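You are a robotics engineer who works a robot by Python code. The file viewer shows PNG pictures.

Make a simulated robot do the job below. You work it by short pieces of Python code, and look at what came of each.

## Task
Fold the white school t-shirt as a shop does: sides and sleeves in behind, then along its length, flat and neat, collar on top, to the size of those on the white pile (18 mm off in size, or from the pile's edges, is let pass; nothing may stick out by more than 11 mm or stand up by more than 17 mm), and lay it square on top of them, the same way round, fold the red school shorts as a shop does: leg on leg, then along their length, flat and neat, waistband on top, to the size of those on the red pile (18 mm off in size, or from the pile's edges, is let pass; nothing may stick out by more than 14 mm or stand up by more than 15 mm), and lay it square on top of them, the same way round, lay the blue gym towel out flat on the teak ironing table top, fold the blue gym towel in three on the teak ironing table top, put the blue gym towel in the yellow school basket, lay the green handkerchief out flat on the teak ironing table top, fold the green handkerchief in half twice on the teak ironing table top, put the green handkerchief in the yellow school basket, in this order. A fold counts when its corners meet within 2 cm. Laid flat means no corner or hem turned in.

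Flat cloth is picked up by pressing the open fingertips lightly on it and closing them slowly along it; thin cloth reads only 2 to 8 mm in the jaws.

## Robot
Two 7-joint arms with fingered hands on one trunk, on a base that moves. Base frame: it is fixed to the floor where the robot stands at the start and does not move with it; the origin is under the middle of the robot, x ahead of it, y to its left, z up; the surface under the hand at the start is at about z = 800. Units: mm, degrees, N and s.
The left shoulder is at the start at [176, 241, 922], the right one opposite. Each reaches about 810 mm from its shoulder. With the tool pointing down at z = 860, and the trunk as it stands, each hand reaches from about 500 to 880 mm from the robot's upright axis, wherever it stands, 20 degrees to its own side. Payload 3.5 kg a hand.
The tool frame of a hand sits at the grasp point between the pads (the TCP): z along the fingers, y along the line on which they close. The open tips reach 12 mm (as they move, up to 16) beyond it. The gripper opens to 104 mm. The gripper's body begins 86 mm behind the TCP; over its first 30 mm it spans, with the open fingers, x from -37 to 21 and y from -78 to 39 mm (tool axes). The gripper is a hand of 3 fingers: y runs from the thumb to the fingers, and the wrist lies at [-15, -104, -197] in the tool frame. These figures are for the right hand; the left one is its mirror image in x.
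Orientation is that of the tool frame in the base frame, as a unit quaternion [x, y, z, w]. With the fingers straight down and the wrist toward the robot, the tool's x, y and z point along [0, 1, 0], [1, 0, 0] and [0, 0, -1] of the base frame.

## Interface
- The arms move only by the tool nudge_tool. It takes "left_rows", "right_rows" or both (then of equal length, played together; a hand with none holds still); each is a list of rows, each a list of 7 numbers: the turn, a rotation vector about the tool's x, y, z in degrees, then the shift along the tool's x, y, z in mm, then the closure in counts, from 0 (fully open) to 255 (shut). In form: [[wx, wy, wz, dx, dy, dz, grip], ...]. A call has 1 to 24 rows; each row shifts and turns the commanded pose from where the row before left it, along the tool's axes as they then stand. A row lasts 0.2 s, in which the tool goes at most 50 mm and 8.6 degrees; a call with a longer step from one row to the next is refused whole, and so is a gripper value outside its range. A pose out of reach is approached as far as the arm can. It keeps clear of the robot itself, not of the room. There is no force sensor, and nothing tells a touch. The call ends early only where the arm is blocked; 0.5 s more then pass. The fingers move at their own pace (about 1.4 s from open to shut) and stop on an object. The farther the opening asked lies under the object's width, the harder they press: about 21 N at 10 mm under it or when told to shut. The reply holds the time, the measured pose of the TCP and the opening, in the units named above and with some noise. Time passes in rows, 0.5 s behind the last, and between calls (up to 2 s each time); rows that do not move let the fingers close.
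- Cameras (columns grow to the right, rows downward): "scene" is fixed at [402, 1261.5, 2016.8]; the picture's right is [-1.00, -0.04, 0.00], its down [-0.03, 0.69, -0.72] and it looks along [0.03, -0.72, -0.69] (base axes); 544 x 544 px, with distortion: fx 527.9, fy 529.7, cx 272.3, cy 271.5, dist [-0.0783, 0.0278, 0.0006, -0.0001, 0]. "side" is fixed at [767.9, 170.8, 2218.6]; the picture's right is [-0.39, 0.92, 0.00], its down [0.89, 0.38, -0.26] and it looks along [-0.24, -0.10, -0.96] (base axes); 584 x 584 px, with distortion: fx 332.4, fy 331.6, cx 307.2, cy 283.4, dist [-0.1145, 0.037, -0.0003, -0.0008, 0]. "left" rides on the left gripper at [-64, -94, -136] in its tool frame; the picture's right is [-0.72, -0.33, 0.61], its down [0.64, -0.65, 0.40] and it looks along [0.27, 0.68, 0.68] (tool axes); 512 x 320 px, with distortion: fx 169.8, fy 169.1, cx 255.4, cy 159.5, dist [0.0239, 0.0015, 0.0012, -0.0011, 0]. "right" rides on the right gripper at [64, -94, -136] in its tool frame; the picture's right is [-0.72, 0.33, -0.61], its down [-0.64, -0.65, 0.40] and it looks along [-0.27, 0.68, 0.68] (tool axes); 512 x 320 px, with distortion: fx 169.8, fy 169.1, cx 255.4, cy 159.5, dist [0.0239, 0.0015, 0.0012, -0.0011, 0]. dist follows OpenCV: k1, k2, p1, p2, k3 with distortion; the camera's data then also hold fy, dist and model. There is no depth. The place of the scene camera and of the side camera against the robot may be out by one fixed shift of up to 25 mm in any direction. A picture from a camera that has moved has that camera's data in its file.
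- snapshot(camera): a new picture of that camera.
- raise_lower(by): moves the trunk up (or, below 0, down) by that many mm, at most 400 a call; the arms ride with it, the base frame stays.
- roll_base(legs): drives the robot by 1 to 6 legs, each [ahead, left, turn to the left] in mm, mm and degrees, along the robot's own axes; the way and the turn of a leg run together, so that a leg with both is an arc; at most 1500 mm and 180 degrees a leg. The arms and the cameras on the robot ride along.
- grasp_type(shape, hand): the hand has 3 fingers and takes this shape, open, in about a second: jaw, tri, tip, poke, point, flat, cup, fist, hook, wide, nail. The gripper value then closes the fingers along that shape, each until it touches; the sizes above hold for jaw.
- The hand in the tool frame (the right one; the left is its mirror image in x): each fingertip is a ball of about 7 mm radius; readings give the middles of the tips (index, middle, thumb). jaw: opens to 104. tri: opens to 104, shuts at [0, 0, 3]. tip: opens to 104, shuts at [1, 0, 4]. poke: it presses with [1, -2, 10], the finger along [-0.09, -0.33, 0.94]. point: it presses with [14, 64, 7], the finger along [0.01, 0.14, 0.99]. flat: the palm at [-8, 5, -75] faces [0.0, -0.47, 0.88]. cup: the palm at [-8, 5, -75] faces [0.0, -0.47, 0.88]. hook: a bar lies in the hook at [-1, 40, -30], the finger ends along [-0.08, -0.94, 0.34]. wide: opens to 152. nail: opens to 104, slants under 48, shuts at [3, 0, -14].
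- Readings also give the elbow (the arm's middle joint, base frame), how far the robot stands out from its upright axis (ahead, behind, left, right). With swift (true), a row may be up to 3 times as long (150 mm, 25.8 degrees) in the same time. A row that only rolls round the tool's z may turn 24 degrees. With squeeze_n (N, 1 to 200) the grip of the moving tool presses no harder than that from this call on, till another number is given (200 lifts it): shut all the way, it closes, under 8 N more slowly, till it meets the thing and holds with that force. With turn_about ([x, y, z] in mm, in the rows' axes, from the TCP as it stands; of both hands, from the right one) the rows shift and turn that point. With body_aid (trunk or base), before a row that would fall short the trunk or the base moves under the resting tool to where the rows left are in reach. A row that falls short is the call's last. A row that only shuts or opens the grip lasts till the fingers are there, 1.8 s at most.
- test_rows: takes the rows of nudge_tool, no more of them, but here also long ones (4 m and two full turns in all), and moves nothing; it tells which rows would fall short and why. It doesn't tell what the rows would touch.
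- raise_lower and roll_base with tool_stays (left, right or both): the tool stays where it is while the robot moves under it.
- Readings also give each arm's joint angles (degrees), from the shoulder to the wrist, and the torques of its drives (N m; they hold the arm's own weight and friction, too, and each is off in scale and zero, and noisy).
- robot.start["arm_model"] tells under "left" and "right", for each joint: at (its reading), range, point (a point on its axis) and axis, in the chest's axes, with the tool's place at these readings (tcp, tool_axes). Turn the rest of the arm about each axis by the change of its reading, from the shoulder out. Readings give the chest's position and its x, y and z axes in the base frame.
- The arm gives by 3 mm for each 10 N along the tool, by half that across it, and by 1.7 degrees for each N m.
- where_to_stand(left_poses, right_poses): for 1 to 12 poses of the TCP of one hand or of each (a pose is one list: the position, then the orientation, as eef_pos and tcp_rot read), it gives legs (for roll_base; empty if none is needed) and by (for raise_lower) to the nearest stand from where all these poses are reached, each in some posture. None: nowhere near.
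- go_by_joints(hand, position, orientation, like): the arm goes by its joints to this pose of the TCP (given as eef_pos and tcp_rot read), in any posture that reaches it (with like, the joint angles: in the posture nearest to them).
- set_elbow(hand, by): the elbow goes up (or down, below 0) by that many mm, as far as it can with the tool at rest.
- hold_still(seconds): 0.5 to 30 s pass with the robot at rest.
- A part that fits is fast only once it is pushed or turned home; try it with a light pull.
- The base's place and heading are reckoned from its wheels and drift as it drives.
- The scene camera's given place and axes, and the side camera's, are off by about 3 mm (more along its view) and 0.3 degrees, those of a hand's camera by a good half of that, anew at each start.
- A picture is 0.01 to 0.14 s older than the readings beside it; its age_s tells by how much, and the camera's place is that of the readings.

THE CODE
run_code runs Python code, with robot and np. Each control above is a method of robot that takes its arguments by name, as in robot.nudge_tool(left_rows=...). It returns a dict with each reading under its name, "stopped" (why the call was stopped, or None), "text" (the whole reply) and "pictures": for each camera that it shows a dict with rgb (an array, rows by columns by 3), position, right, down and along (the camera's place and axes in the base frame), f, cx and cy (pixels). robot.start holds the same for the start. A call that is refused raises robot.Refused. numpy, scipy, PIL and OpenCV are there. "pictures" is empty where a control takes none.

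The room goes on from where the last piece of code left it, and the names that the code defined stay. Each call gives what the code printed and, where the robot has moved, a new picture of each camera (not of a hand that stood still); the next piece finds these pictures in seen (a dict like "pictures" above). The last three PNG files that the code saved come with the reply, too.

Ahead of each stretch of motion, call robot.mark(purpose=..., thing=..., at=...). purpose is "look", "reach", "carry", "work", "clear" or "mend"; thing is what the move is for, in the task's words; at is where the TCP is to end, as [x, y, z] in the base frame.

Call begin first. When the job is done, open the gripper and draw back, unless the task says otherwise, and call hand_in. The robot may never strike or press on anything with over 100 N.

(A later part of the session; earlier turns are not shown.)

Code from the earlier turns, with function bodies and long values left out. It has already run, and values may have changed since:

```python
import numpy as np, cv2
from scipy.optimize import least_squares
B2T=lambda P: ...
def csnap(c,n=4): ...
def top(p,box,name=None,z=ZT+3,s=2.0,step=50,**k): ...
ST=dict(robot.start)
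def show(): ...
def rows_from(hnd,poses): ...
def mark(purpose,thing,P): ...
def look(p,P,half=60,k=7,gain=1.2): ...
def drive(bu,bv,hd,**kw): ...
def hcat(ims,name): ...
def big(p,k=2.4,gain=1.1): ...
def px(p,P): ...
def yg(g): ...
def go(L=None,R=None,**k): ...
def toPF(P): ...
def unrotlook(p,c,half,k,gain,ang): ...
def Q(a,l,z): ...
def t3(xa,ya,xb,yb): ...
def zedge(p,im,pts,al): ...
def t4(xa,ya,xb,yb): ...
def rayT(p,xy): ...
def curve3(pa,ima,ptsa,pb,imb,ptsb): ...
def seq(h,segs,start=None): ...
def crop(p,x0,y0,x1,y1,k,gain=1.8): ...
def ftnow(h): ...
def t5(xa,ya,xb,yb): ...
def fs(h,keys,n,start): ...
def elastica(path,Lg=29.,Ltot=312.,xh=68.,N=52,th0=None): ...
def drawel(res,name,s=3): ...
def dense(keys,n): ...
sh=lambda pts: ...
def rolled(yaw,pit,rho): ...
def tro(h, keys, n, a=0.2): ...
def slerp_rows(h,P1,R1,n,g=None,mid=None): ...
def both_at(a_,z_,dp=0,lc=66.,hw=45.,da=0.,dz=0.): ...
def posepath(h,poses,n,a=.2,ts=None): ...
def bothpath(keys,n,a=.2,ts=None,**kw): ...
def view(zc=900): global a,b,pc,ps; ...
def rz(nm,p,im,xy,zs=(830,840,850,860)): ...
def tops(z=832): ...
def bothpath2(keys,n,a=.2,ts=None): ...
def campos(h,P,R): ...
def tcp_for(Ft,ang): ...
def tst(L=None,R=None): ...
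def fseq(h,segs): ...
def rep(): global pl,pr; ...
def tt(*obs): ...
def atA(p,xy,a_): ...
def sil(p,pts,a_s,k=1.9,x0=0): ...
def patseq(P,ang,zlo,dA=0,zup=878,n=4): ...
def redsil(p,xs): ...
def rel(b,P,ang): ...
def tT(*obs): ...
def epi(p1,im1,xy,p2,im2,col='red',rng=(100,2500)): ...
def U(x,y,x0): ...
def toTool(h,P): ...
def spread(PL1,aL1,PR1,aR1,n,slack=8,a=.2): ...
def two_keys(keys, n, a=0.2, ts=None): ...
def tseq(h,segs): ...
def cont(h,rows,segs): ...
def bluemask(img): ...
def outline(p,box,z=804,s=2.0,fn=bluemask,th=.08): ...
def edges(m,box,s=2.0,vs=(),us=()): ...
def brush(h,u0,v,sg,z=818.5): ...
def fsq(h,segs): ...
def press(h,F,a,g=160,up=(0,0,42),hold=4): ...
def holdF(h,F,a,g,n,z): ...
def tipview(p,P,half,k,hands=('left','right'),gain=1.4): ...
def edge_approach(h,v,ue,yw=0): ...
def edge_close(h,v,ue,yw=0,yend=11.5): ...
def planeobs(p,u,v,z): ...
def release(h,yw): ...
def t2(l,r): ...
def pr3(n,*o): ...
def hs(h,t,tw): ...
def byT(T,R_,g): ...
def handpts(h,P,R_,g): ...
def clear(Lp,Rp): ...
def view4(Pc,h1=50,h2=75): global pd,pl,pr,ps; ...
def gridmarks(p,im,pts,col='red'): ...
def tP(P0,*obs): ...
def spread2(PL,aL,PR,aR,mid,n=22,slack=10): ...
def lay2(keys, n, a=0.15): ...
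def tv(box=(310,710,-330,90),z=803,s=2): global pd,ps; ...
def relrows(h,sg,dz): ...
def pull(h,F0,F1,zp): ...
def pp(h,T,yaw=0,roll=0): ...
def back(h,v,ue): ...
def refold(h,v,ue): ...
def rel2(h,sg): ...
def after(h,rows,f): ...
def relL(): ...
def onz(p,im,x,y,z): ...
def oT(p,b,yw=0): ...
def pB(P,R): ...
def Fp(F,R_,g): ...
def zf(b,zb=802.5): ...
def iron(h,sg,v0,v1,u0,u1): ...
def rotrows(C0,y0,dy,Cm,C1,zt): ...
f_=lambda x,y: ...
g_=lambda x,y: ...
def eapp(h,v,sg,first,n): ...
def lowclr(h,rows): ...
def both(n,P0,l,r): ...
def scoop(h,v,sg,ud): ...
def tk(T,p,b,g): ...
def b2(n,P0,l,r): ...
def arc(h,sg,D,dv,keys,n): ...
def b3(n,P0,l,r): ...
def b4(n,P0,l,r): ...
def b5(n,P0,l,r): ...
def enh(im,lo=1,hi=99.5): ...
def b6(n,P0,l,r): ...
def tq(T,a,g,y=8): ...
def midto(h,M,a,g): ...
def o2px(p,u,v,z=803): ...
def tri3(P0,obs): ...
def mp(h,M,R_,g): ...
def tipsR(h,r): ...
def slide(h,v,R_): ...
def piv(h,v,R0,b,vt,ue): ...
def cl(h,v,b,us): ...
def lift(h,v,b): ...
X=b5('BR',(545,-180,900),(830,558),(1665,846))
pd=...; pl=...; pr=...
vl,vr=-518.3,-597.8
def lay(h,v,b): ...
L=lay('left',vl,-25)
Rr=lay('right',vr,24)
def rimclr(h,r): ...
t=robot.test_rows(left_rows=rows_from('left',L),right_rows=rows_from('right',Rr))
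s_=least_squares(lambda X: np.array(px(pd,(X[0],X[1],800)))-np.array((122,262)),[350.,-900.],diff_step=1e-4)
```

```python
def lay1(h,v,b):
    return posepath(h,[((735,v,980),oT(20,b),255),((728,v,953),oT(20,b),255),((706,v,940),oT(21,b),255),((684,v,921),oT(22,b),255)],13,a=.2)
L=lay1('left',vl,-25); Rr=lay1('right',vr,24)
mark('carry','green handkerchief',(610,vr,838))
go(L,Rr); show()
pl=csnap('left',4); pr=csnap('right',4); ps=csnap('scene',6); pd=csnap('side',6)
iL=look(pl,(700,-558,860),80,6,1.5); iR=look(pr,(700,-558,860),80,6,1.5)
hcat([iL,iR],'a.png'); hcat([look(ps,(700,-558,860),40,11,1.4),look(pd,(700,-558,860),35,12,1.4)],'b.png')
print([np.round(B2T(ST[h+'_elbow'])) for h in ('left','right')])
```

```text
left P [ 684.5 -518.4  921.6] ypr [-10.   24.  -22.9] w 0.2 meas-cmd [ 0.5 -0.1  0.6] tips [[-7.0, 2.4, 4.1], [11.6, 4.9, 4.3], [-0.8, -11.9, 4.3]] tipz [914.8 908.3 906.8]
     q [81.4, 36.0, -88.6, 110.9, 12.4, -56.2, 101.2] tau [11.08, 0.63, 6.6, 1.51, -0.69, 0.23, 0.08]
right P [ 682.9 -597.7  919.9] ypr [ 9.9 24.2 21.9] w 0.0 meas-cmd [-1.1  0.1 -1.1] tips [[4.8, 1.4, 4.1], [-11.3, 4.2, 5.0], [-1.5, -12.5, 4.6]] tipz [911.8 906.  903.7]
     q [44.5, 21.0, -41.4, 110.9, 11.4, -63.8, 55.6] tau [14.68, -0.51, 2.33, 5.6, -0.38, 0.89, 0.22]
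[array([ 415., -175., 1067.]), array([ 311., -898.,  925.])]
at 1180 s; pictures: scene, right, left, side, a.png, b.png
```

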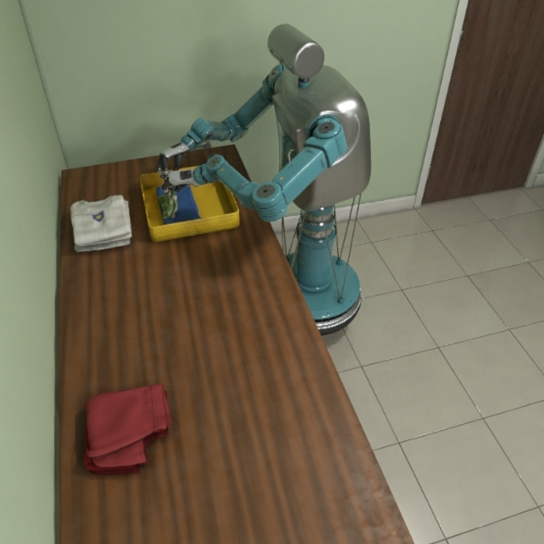

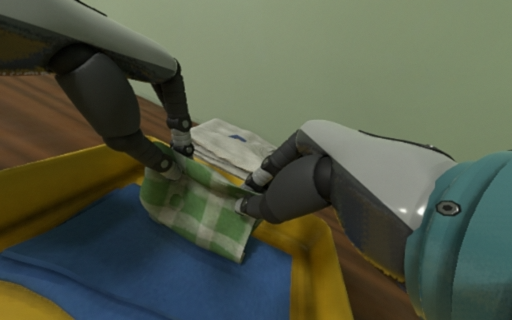

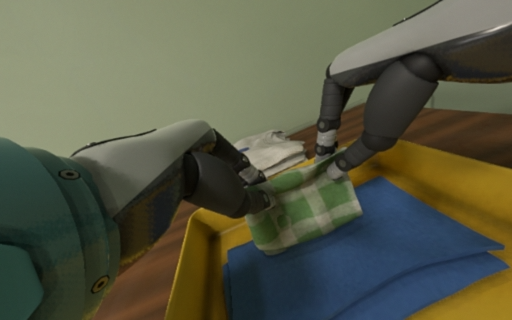

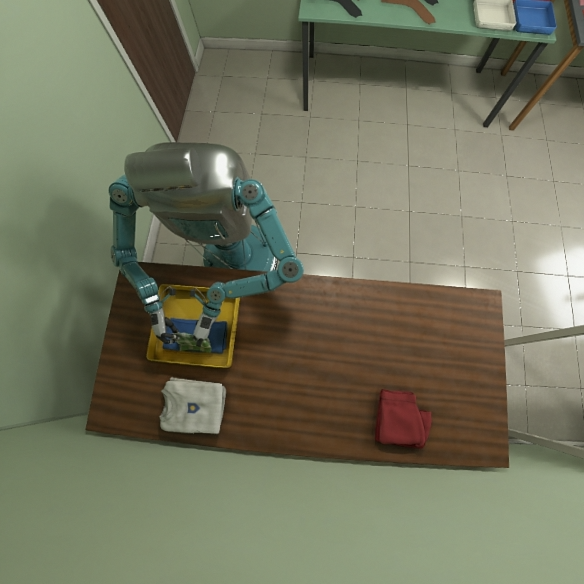

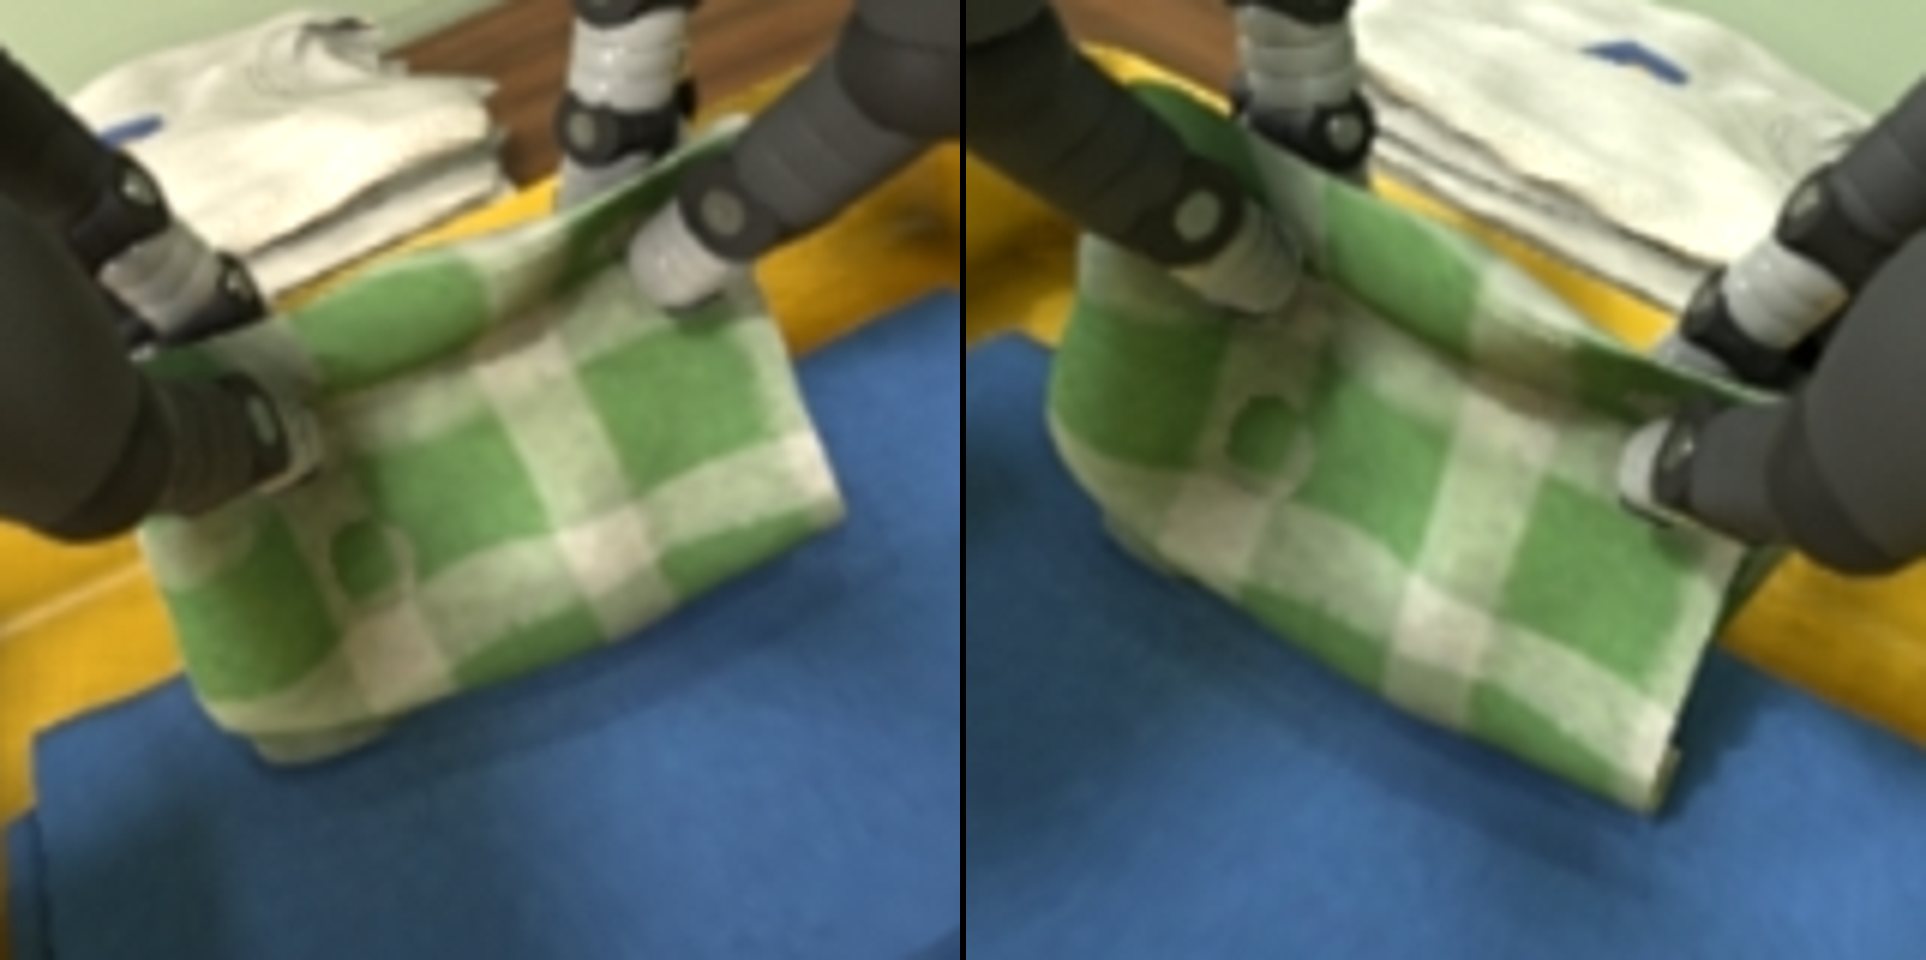

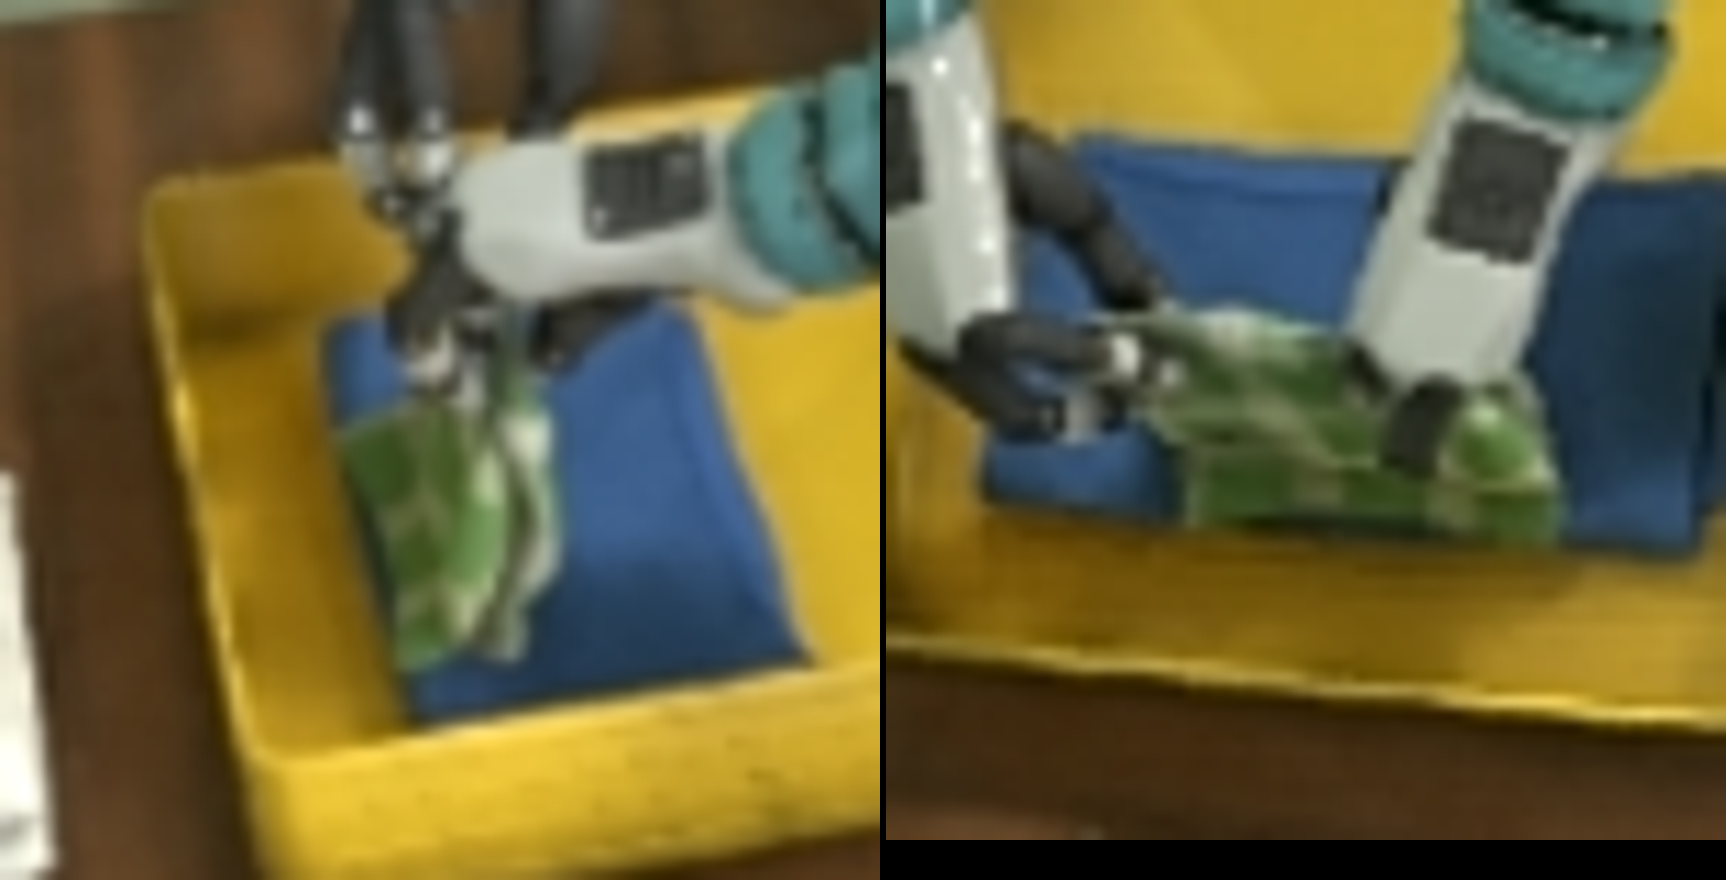

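```python
b5('left end',(695,-495,820),(265,752),(1108,525))
b5('left bulge',(680,-490,845),(215,720),(1062,445))
b5('right bend',(700,-630,825),(843,517),(1655,813))
b5('mid bend',(700,-580,825),(643,625),(1425,722))
b5('mid cross',(690,-580,850),(605,545),(1445,625))
b5('left cross',(690,-520,850),(390,655),(1218,520))
b5('towel FL',(727,-435,820),(33,738),(1015,330))
print('right end',onz(pr,iR,1678-966,750,822))
hcat([top(pd,(580,800,-700,-420),None,z=822,s=3,gain=1.6),top(ps,(580,800,-700,-420),None,z=822,s=3,gain=1.6)],'b.png')
```

```text
left end (array([ 691.2, -492.1,  821.5]), np.float64(3.2))
left bulge (array([ 677.4, -489.3,  854.3]), np.float64(3.0))
right bend (array([ 684.5, -626. ,  821.8]), np.float64(1.9))
mid bend (array([ 677.9, -574.9,  826.1]), np.float64(2.4))
mid cross (array([ 677.1, -571.4,  853.7]), np.float64(1.9))
left cross (array([ 673.6, -524.6,  856.6]), np.float64(1.7))
towel FL (array([ 717.9, -441.6,  829. ]), np.float64(1.3))
right end [ 400. -100.]
at 1180 s; pictures: b.png
```

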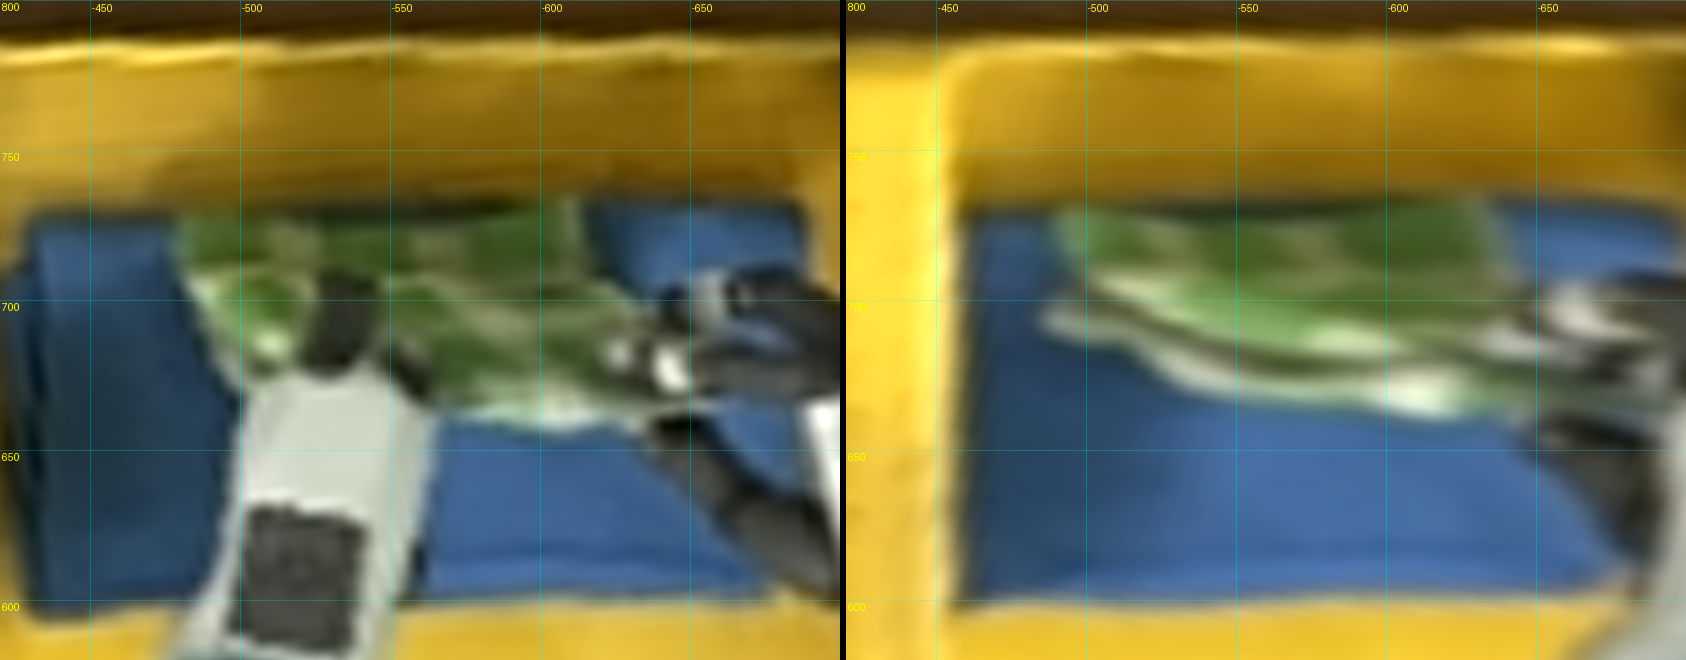

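```python
for u in (575,585):
    for p in (8,12,16,20):
        print(u,p,rimclr('left',(np.array([u,vl,834.]),oT(p,-25),255)),rimclr('right',(np.array([u,vr,834.]),oT(p,24),255)))
def lay2(h,v,b,ue):
    return posepath(h,[((648,v,912),oT(23,b),255),((615,v,888),oT(22,b),255),((592,v,860),oT(18,b),255),((ue,v,842),oT(16,b),255)],15,a=.2)
L=lay2('left',vl,-25,582); Rr=lay2('right',vr,24,582)
print(tst(L,Rr),min(clear(l,r)[0] for l,r in zip(L,Rr)),[rimclr('left',r)[0] for r in L])
```

```text
575 8 [35, 52, 192] [36, 182, 60]
575 12 [30, 48, 192] [30, 182, 56]
575 16 [24, 43, 192] [24, 182, 51]
575 20 [18, 38, 192] [18, 182, 47]
585 8 [45, 52, 192] [45, 182, 60]
585 12 [38, 48, 192] [39, 182, 56]
585 16 [29, 43, 192] [30, 182, 51]
585 20 [21, 38, 192] [22, 182, 47]
every row is in reach 32 [136, 132, 125, 117, 109, 100, 91, 81, 72, 64, 55, 47, 40, 36, 34]
at 1180 s; pictures: scene, side
```

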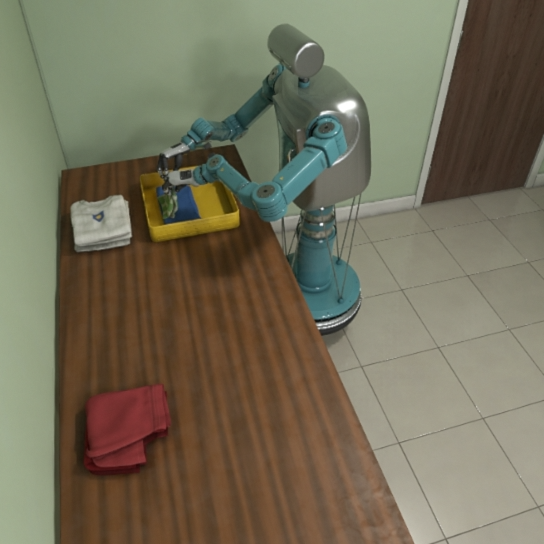

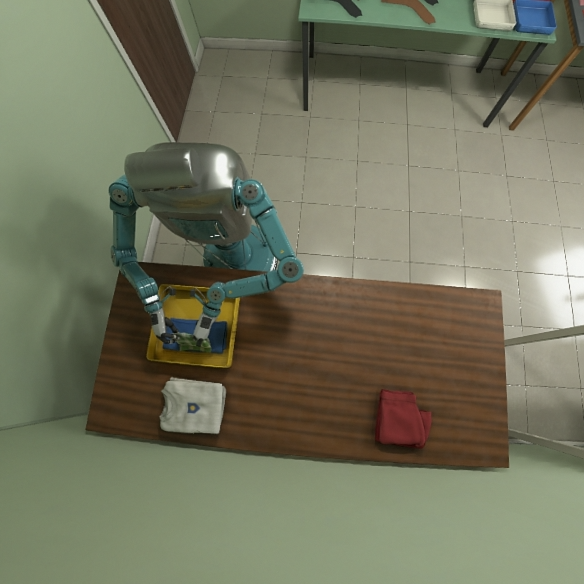

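```python
def lay2(h,v,b,ue):
    return posepath(h,[((640,v,918),oT(23,b),255),((612,v,892),oT(23,b),255),((592,v,861),oT(21,b),255),((ue,v,840),oT(19,b),255)],16,a=.2)
L=lay2('left',vl,-25,582); Rr=lay2('right',vr,24,582)
print(tst(L,Rr),[rimclr('left',r)[0] for r in L][-3:])
mark('carry','green handkerchief',Rr[-1][0])
go(L,Rr); show()
pl=csnap('left',4); pr=csnap('right',4); ps=csnap('scene',6); pd=csnap('side',6)
iL=look(pl,(630,-558,825),80,6,1.5); iR=look(pr,(630,-558,825),80,6,1.5)
hcat([iL,iR],'a.png'); hcat([top(pd,(540,760,-700,-420),None,z=822,s=3,gain=1.6),top(ps,(540,760,-700,-420),None,z=822,s=3,gain=1.6)],'b.png')
print([np.round(B2T(ST[h+'_elbow'])) for h in ('left','right')])
```

```text
every row is in reach [33, 29, 28]
left P [ 580.6 -516.8  840.5] ypr [ -8.5  20.6 -23.5] w 0.2 meas-cmd [-1.4  1.5  0.5] tips [[-7.0, 2.4, 4.1], [11.6, 4.9, 4.3], [-0.8, -11.9, 4.3]] tipz [833.5 826.8 826.3]
     q [68.9, 38.7, -95.4, 123.8, -4.7, -65.9, 110.7] tau [9.11, 0.89, 5.94, 2.42, -0.72, 0.15, 0.04]
right P [ 581.9 -597.   840.1] ypr [ 8.5 20.9 22.6] w 0.0 meas-cmd [-0.1  0.8  0.1] tips [[4.8, 1.4, 4.1], [-11.3, 4.2, 5.0], [-1.5, -12.5, 4.6]] tipz [831.9 825.8 824.4]
     q [25.9, 26.6, -46.0, 123.8, -2.5, -61.8, 63.5] tau [10.01, 0.09, 1.72, 5.66, -0.33, 0.9, 0.14]
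[array([ 383., -160., 1017.]), array([ 224., -916.,  886.])]
at 1184 s; pictures: scene, right, left, side, a.png, b.png
```

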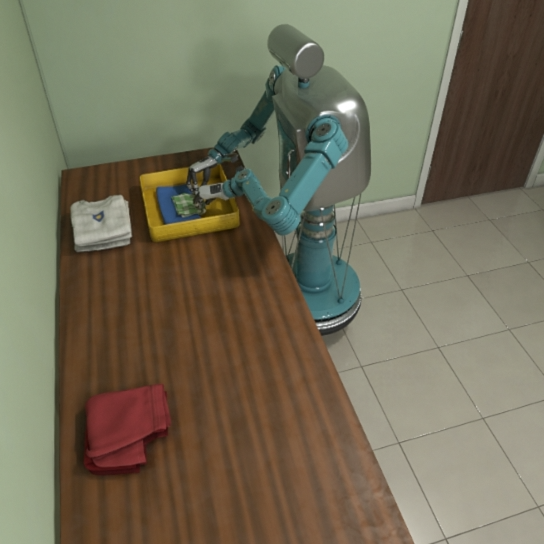

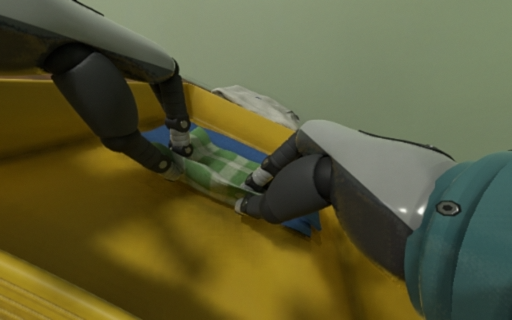

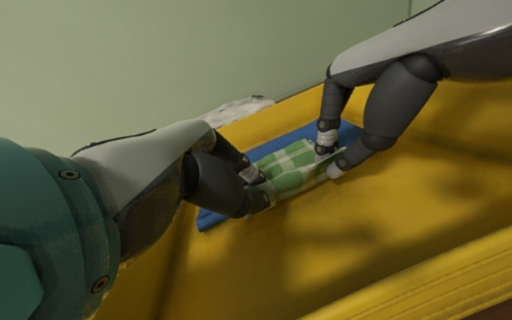

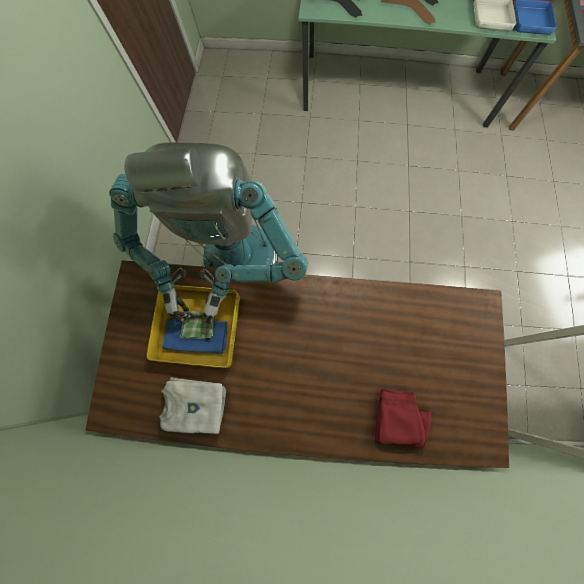

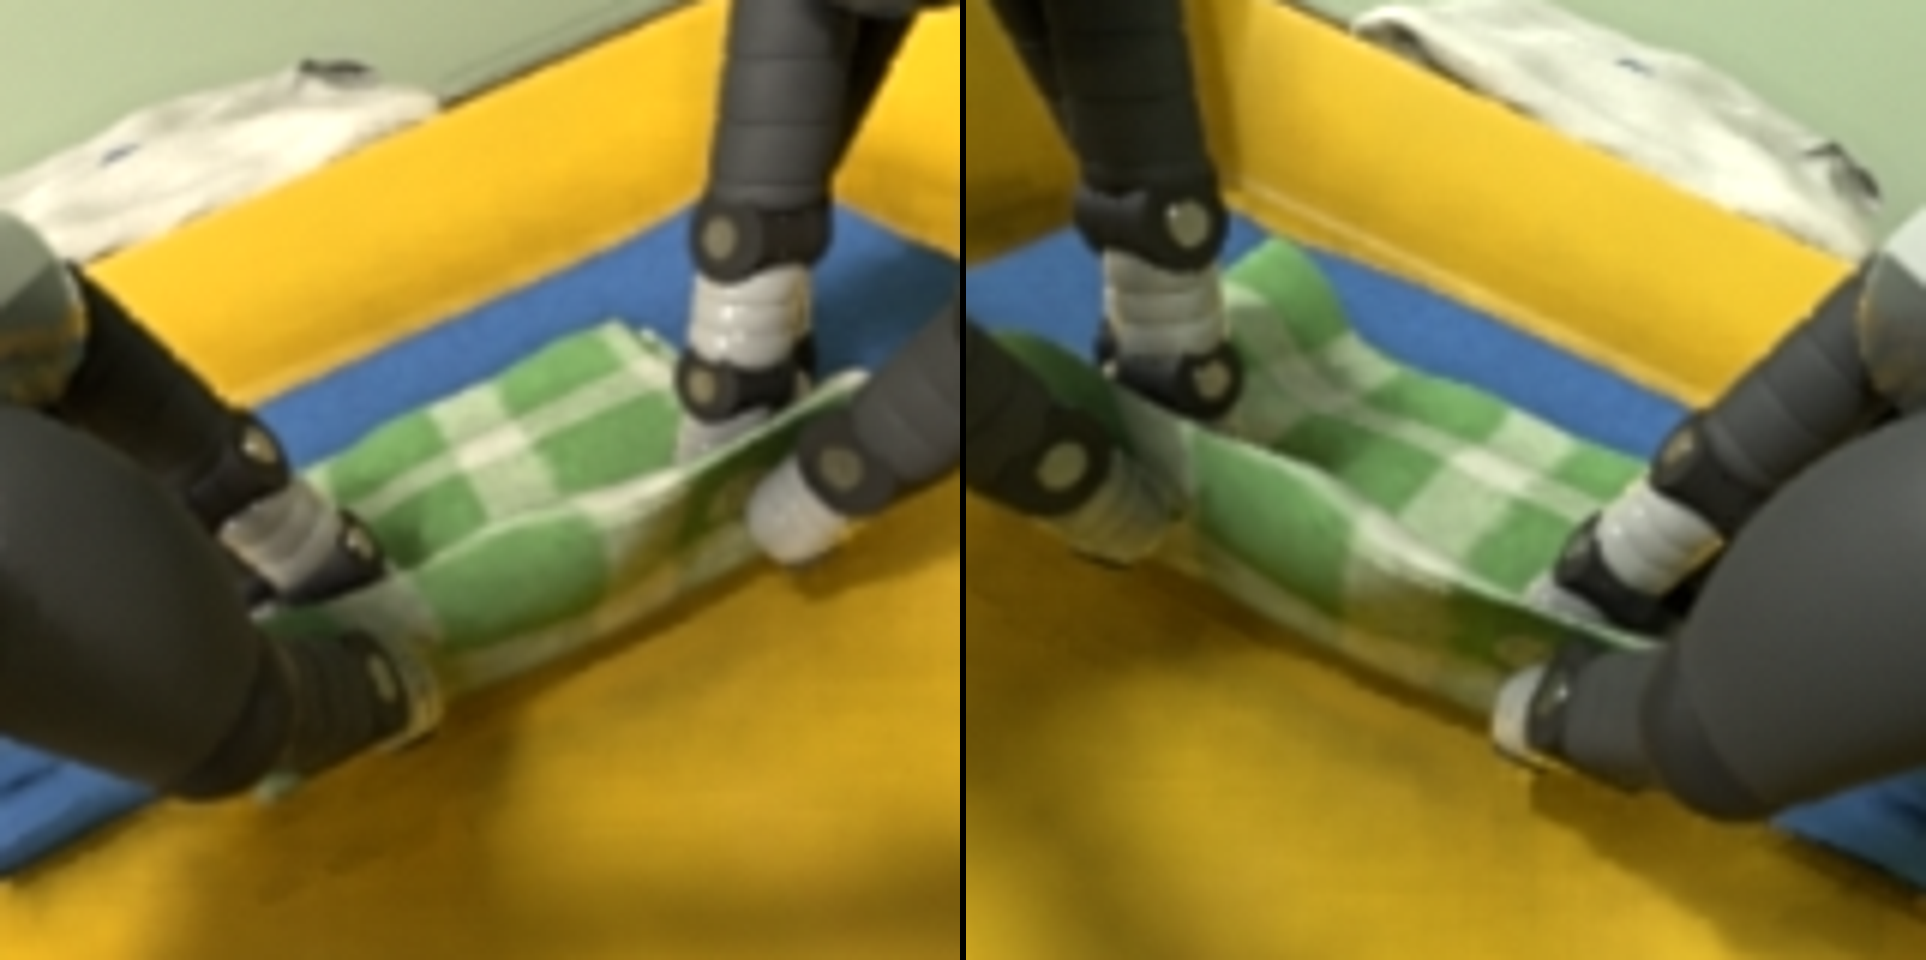

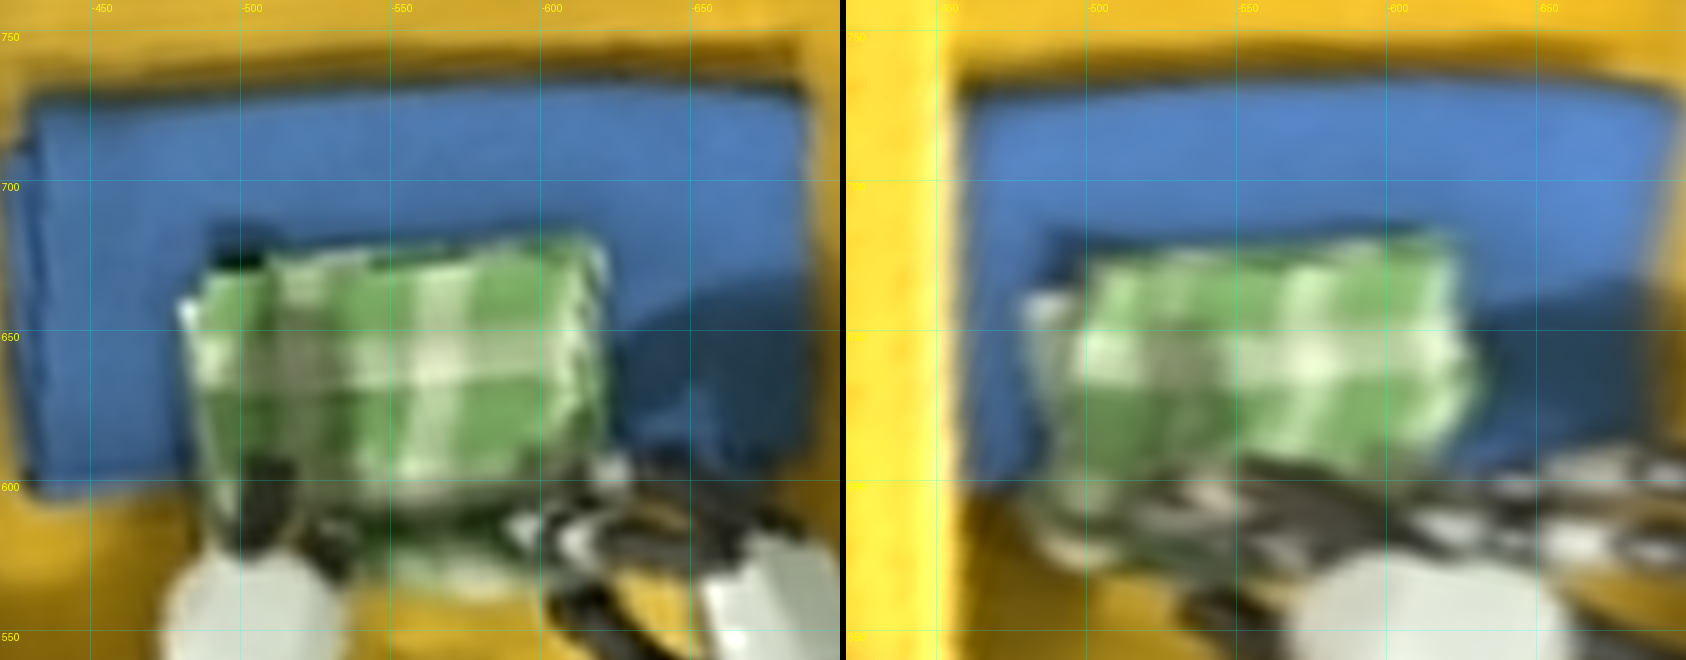

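```python
def rel3(h,v,b):
    a=posepath(h,[((574,v,831),oT(16,b),255),((568,v,825),oT(12,b),255)],5,a=.2)
    P,R_,_=a[-1]; F=P+R_@np.array([0,4,4.]); out=[]
    for g,p,d in ((240,10,(0,0,-.5)),(222,7,(0,0,-1)),(203,3,(0,0,-1)),(184,-1,(0,0,-1)),(167,-5,(0,0,-1)),(160,-7,(0,0,-1)),(160,-7,(0,0,-1))):
        Rr_=oT(p,b); out.append((F+np.array(d)-Rr_@np.array([0,yg(g),4.]),Rr_,g))
    return a+out
L=rel3('left',vl,-25); Rr=rel3('right',vr,24)
print(tst(L,Rr),min(clear(l,r)[0] for l,r in zip(L,Rr)))
for r in Rr: print(tipsR('right',r),round(r[2]),rimclr('right',r))
iL2=big(pl,1.9); 
print(onz(pr,look(pr,(630,-558,825),80,6,1.5),0,0,804))
```

```text
every row is in reach 32
[[587, -591, 838], [589, -606, 832], [572, -597, 832]] 255 [26, 182, 51]
[[583, -591, 833], [585, -606, 826], [567, -597, 827]] 255 [22, 182, 49]
[[580, -591, 829], [581, -606, 823], [564, -597, 824]] 255 [20, 182, 49]
[[577, -591, 826], [578, -606, 820], [561, -597, 821]] 255 [20, 182, 49]
[[576, -591, 825], [578, -606, 819], [560, -597, 821]] 255 [20, 182, 49]
[[572, -591, 824], [573, -606, 817], [550, -597, 819]] 240 [16, 182, 50]
[[572, -591, 824], [573, -606, 817], [543, -597, 819]] 222 [15, 182, 53]
[[573, -591, 824], [573, -606, 817], [536, -597, 820]] 203 [15, 182, 57]
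[[573, -591, 824], [573, -606, 817], [528, -597, 823]] 184 [13, 182, 62]
[[573, -591, 824], [572, -606, 817], [522, -597, 827]] 167 [14, 182, 62]
[[573, -591, 824], [572, -606, 817], [519, -597, 829]] 160 [14, 182, 62]
[[573, -591, 824], [572, -606, 817], [519, -597, 829]] 160 [14, 182, 62]
[ 835.9 -258.6]
at 1184 s; pictures: scene, side
```

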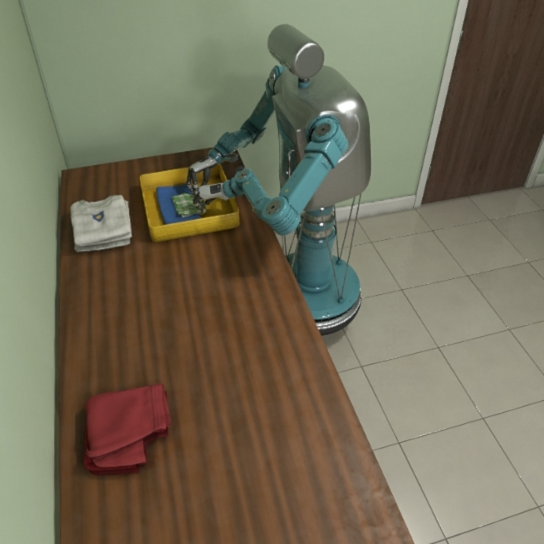

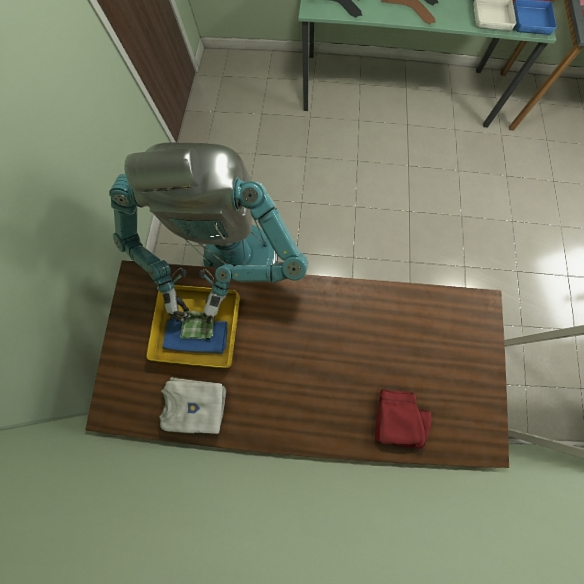

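```python
hcat([top(pl,(430,520,-640,-480),None,z=871,s=5,gain=1.7,step=10),top(pr,(430,520,-640,-480),None,z=871,s=5,gain=1.7,step=10)],'a.png')
```

```text
at 1184 s; pictures: a.png
```

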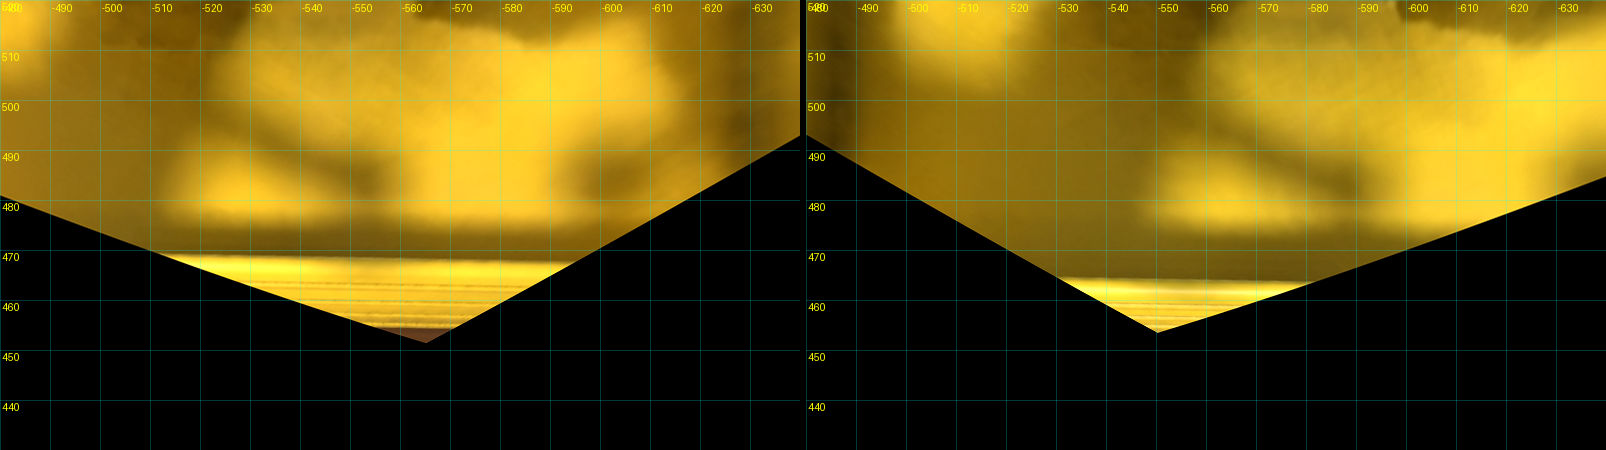

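```python
mark('carry','green handkerchief',Rr[-1][0])
go(L,Rr); show()
pl=csnap('left',4); pr=csnap('right',4); ps=csnap('scene',6); pd=csnap('side',6)
iL=look(pl,(590,-558,820),80,6,1.5); iR=look(pr,(590,-558,820),80,6,1.5)
hcat([iL,iR],'a.png'); hcat([top(pd,(510,750,-700,-420),None,z=822,s=3,gain=1.6),top(ps,(510,750,-700,-420),None,z=822,s=3,gain=1.6)],'b.png')
```

```text
left P [ 545.2 -516.9  829.1] ypr [  3.5  -8.  -24.9] w 37.8 meas-cmd [-1.3  1.4  1. ] tips [[-6.6, 25.3, 4.2], [11.6, 27.7, 4.2], [-0.2, -27.7, 3.3]] tipz [817.9 809.9 822.7]
     q [76.6, 38.6, -92.5, 121.4, 33.3, -63.4, 103.9] tau [9.44, 0.5, 6.05, 1.64, -0.62, 0.33, 0.0]
right P [ 546.6 -598.5  827.9] ypr [-3.  -7.8 23.9] w 39.9 meas-cmd [ 0.1 -0.7 -0.2] tips [[6.3, 26.9, 3.7], [-10.5, 27.3, 4.4], [0.5, -28.1, 2.3]] tipz [816.8 809.3 822.5]
     q [33.7, 23.3, -41.8, 121.4, 24.2, -84.6, 62.4] tau [12.35, -0.7, 1.78, 5.18, -0.25, 0.81, 0.12]
at 1186 s; pictures: scene, right, left, side, a.png, b.png
```

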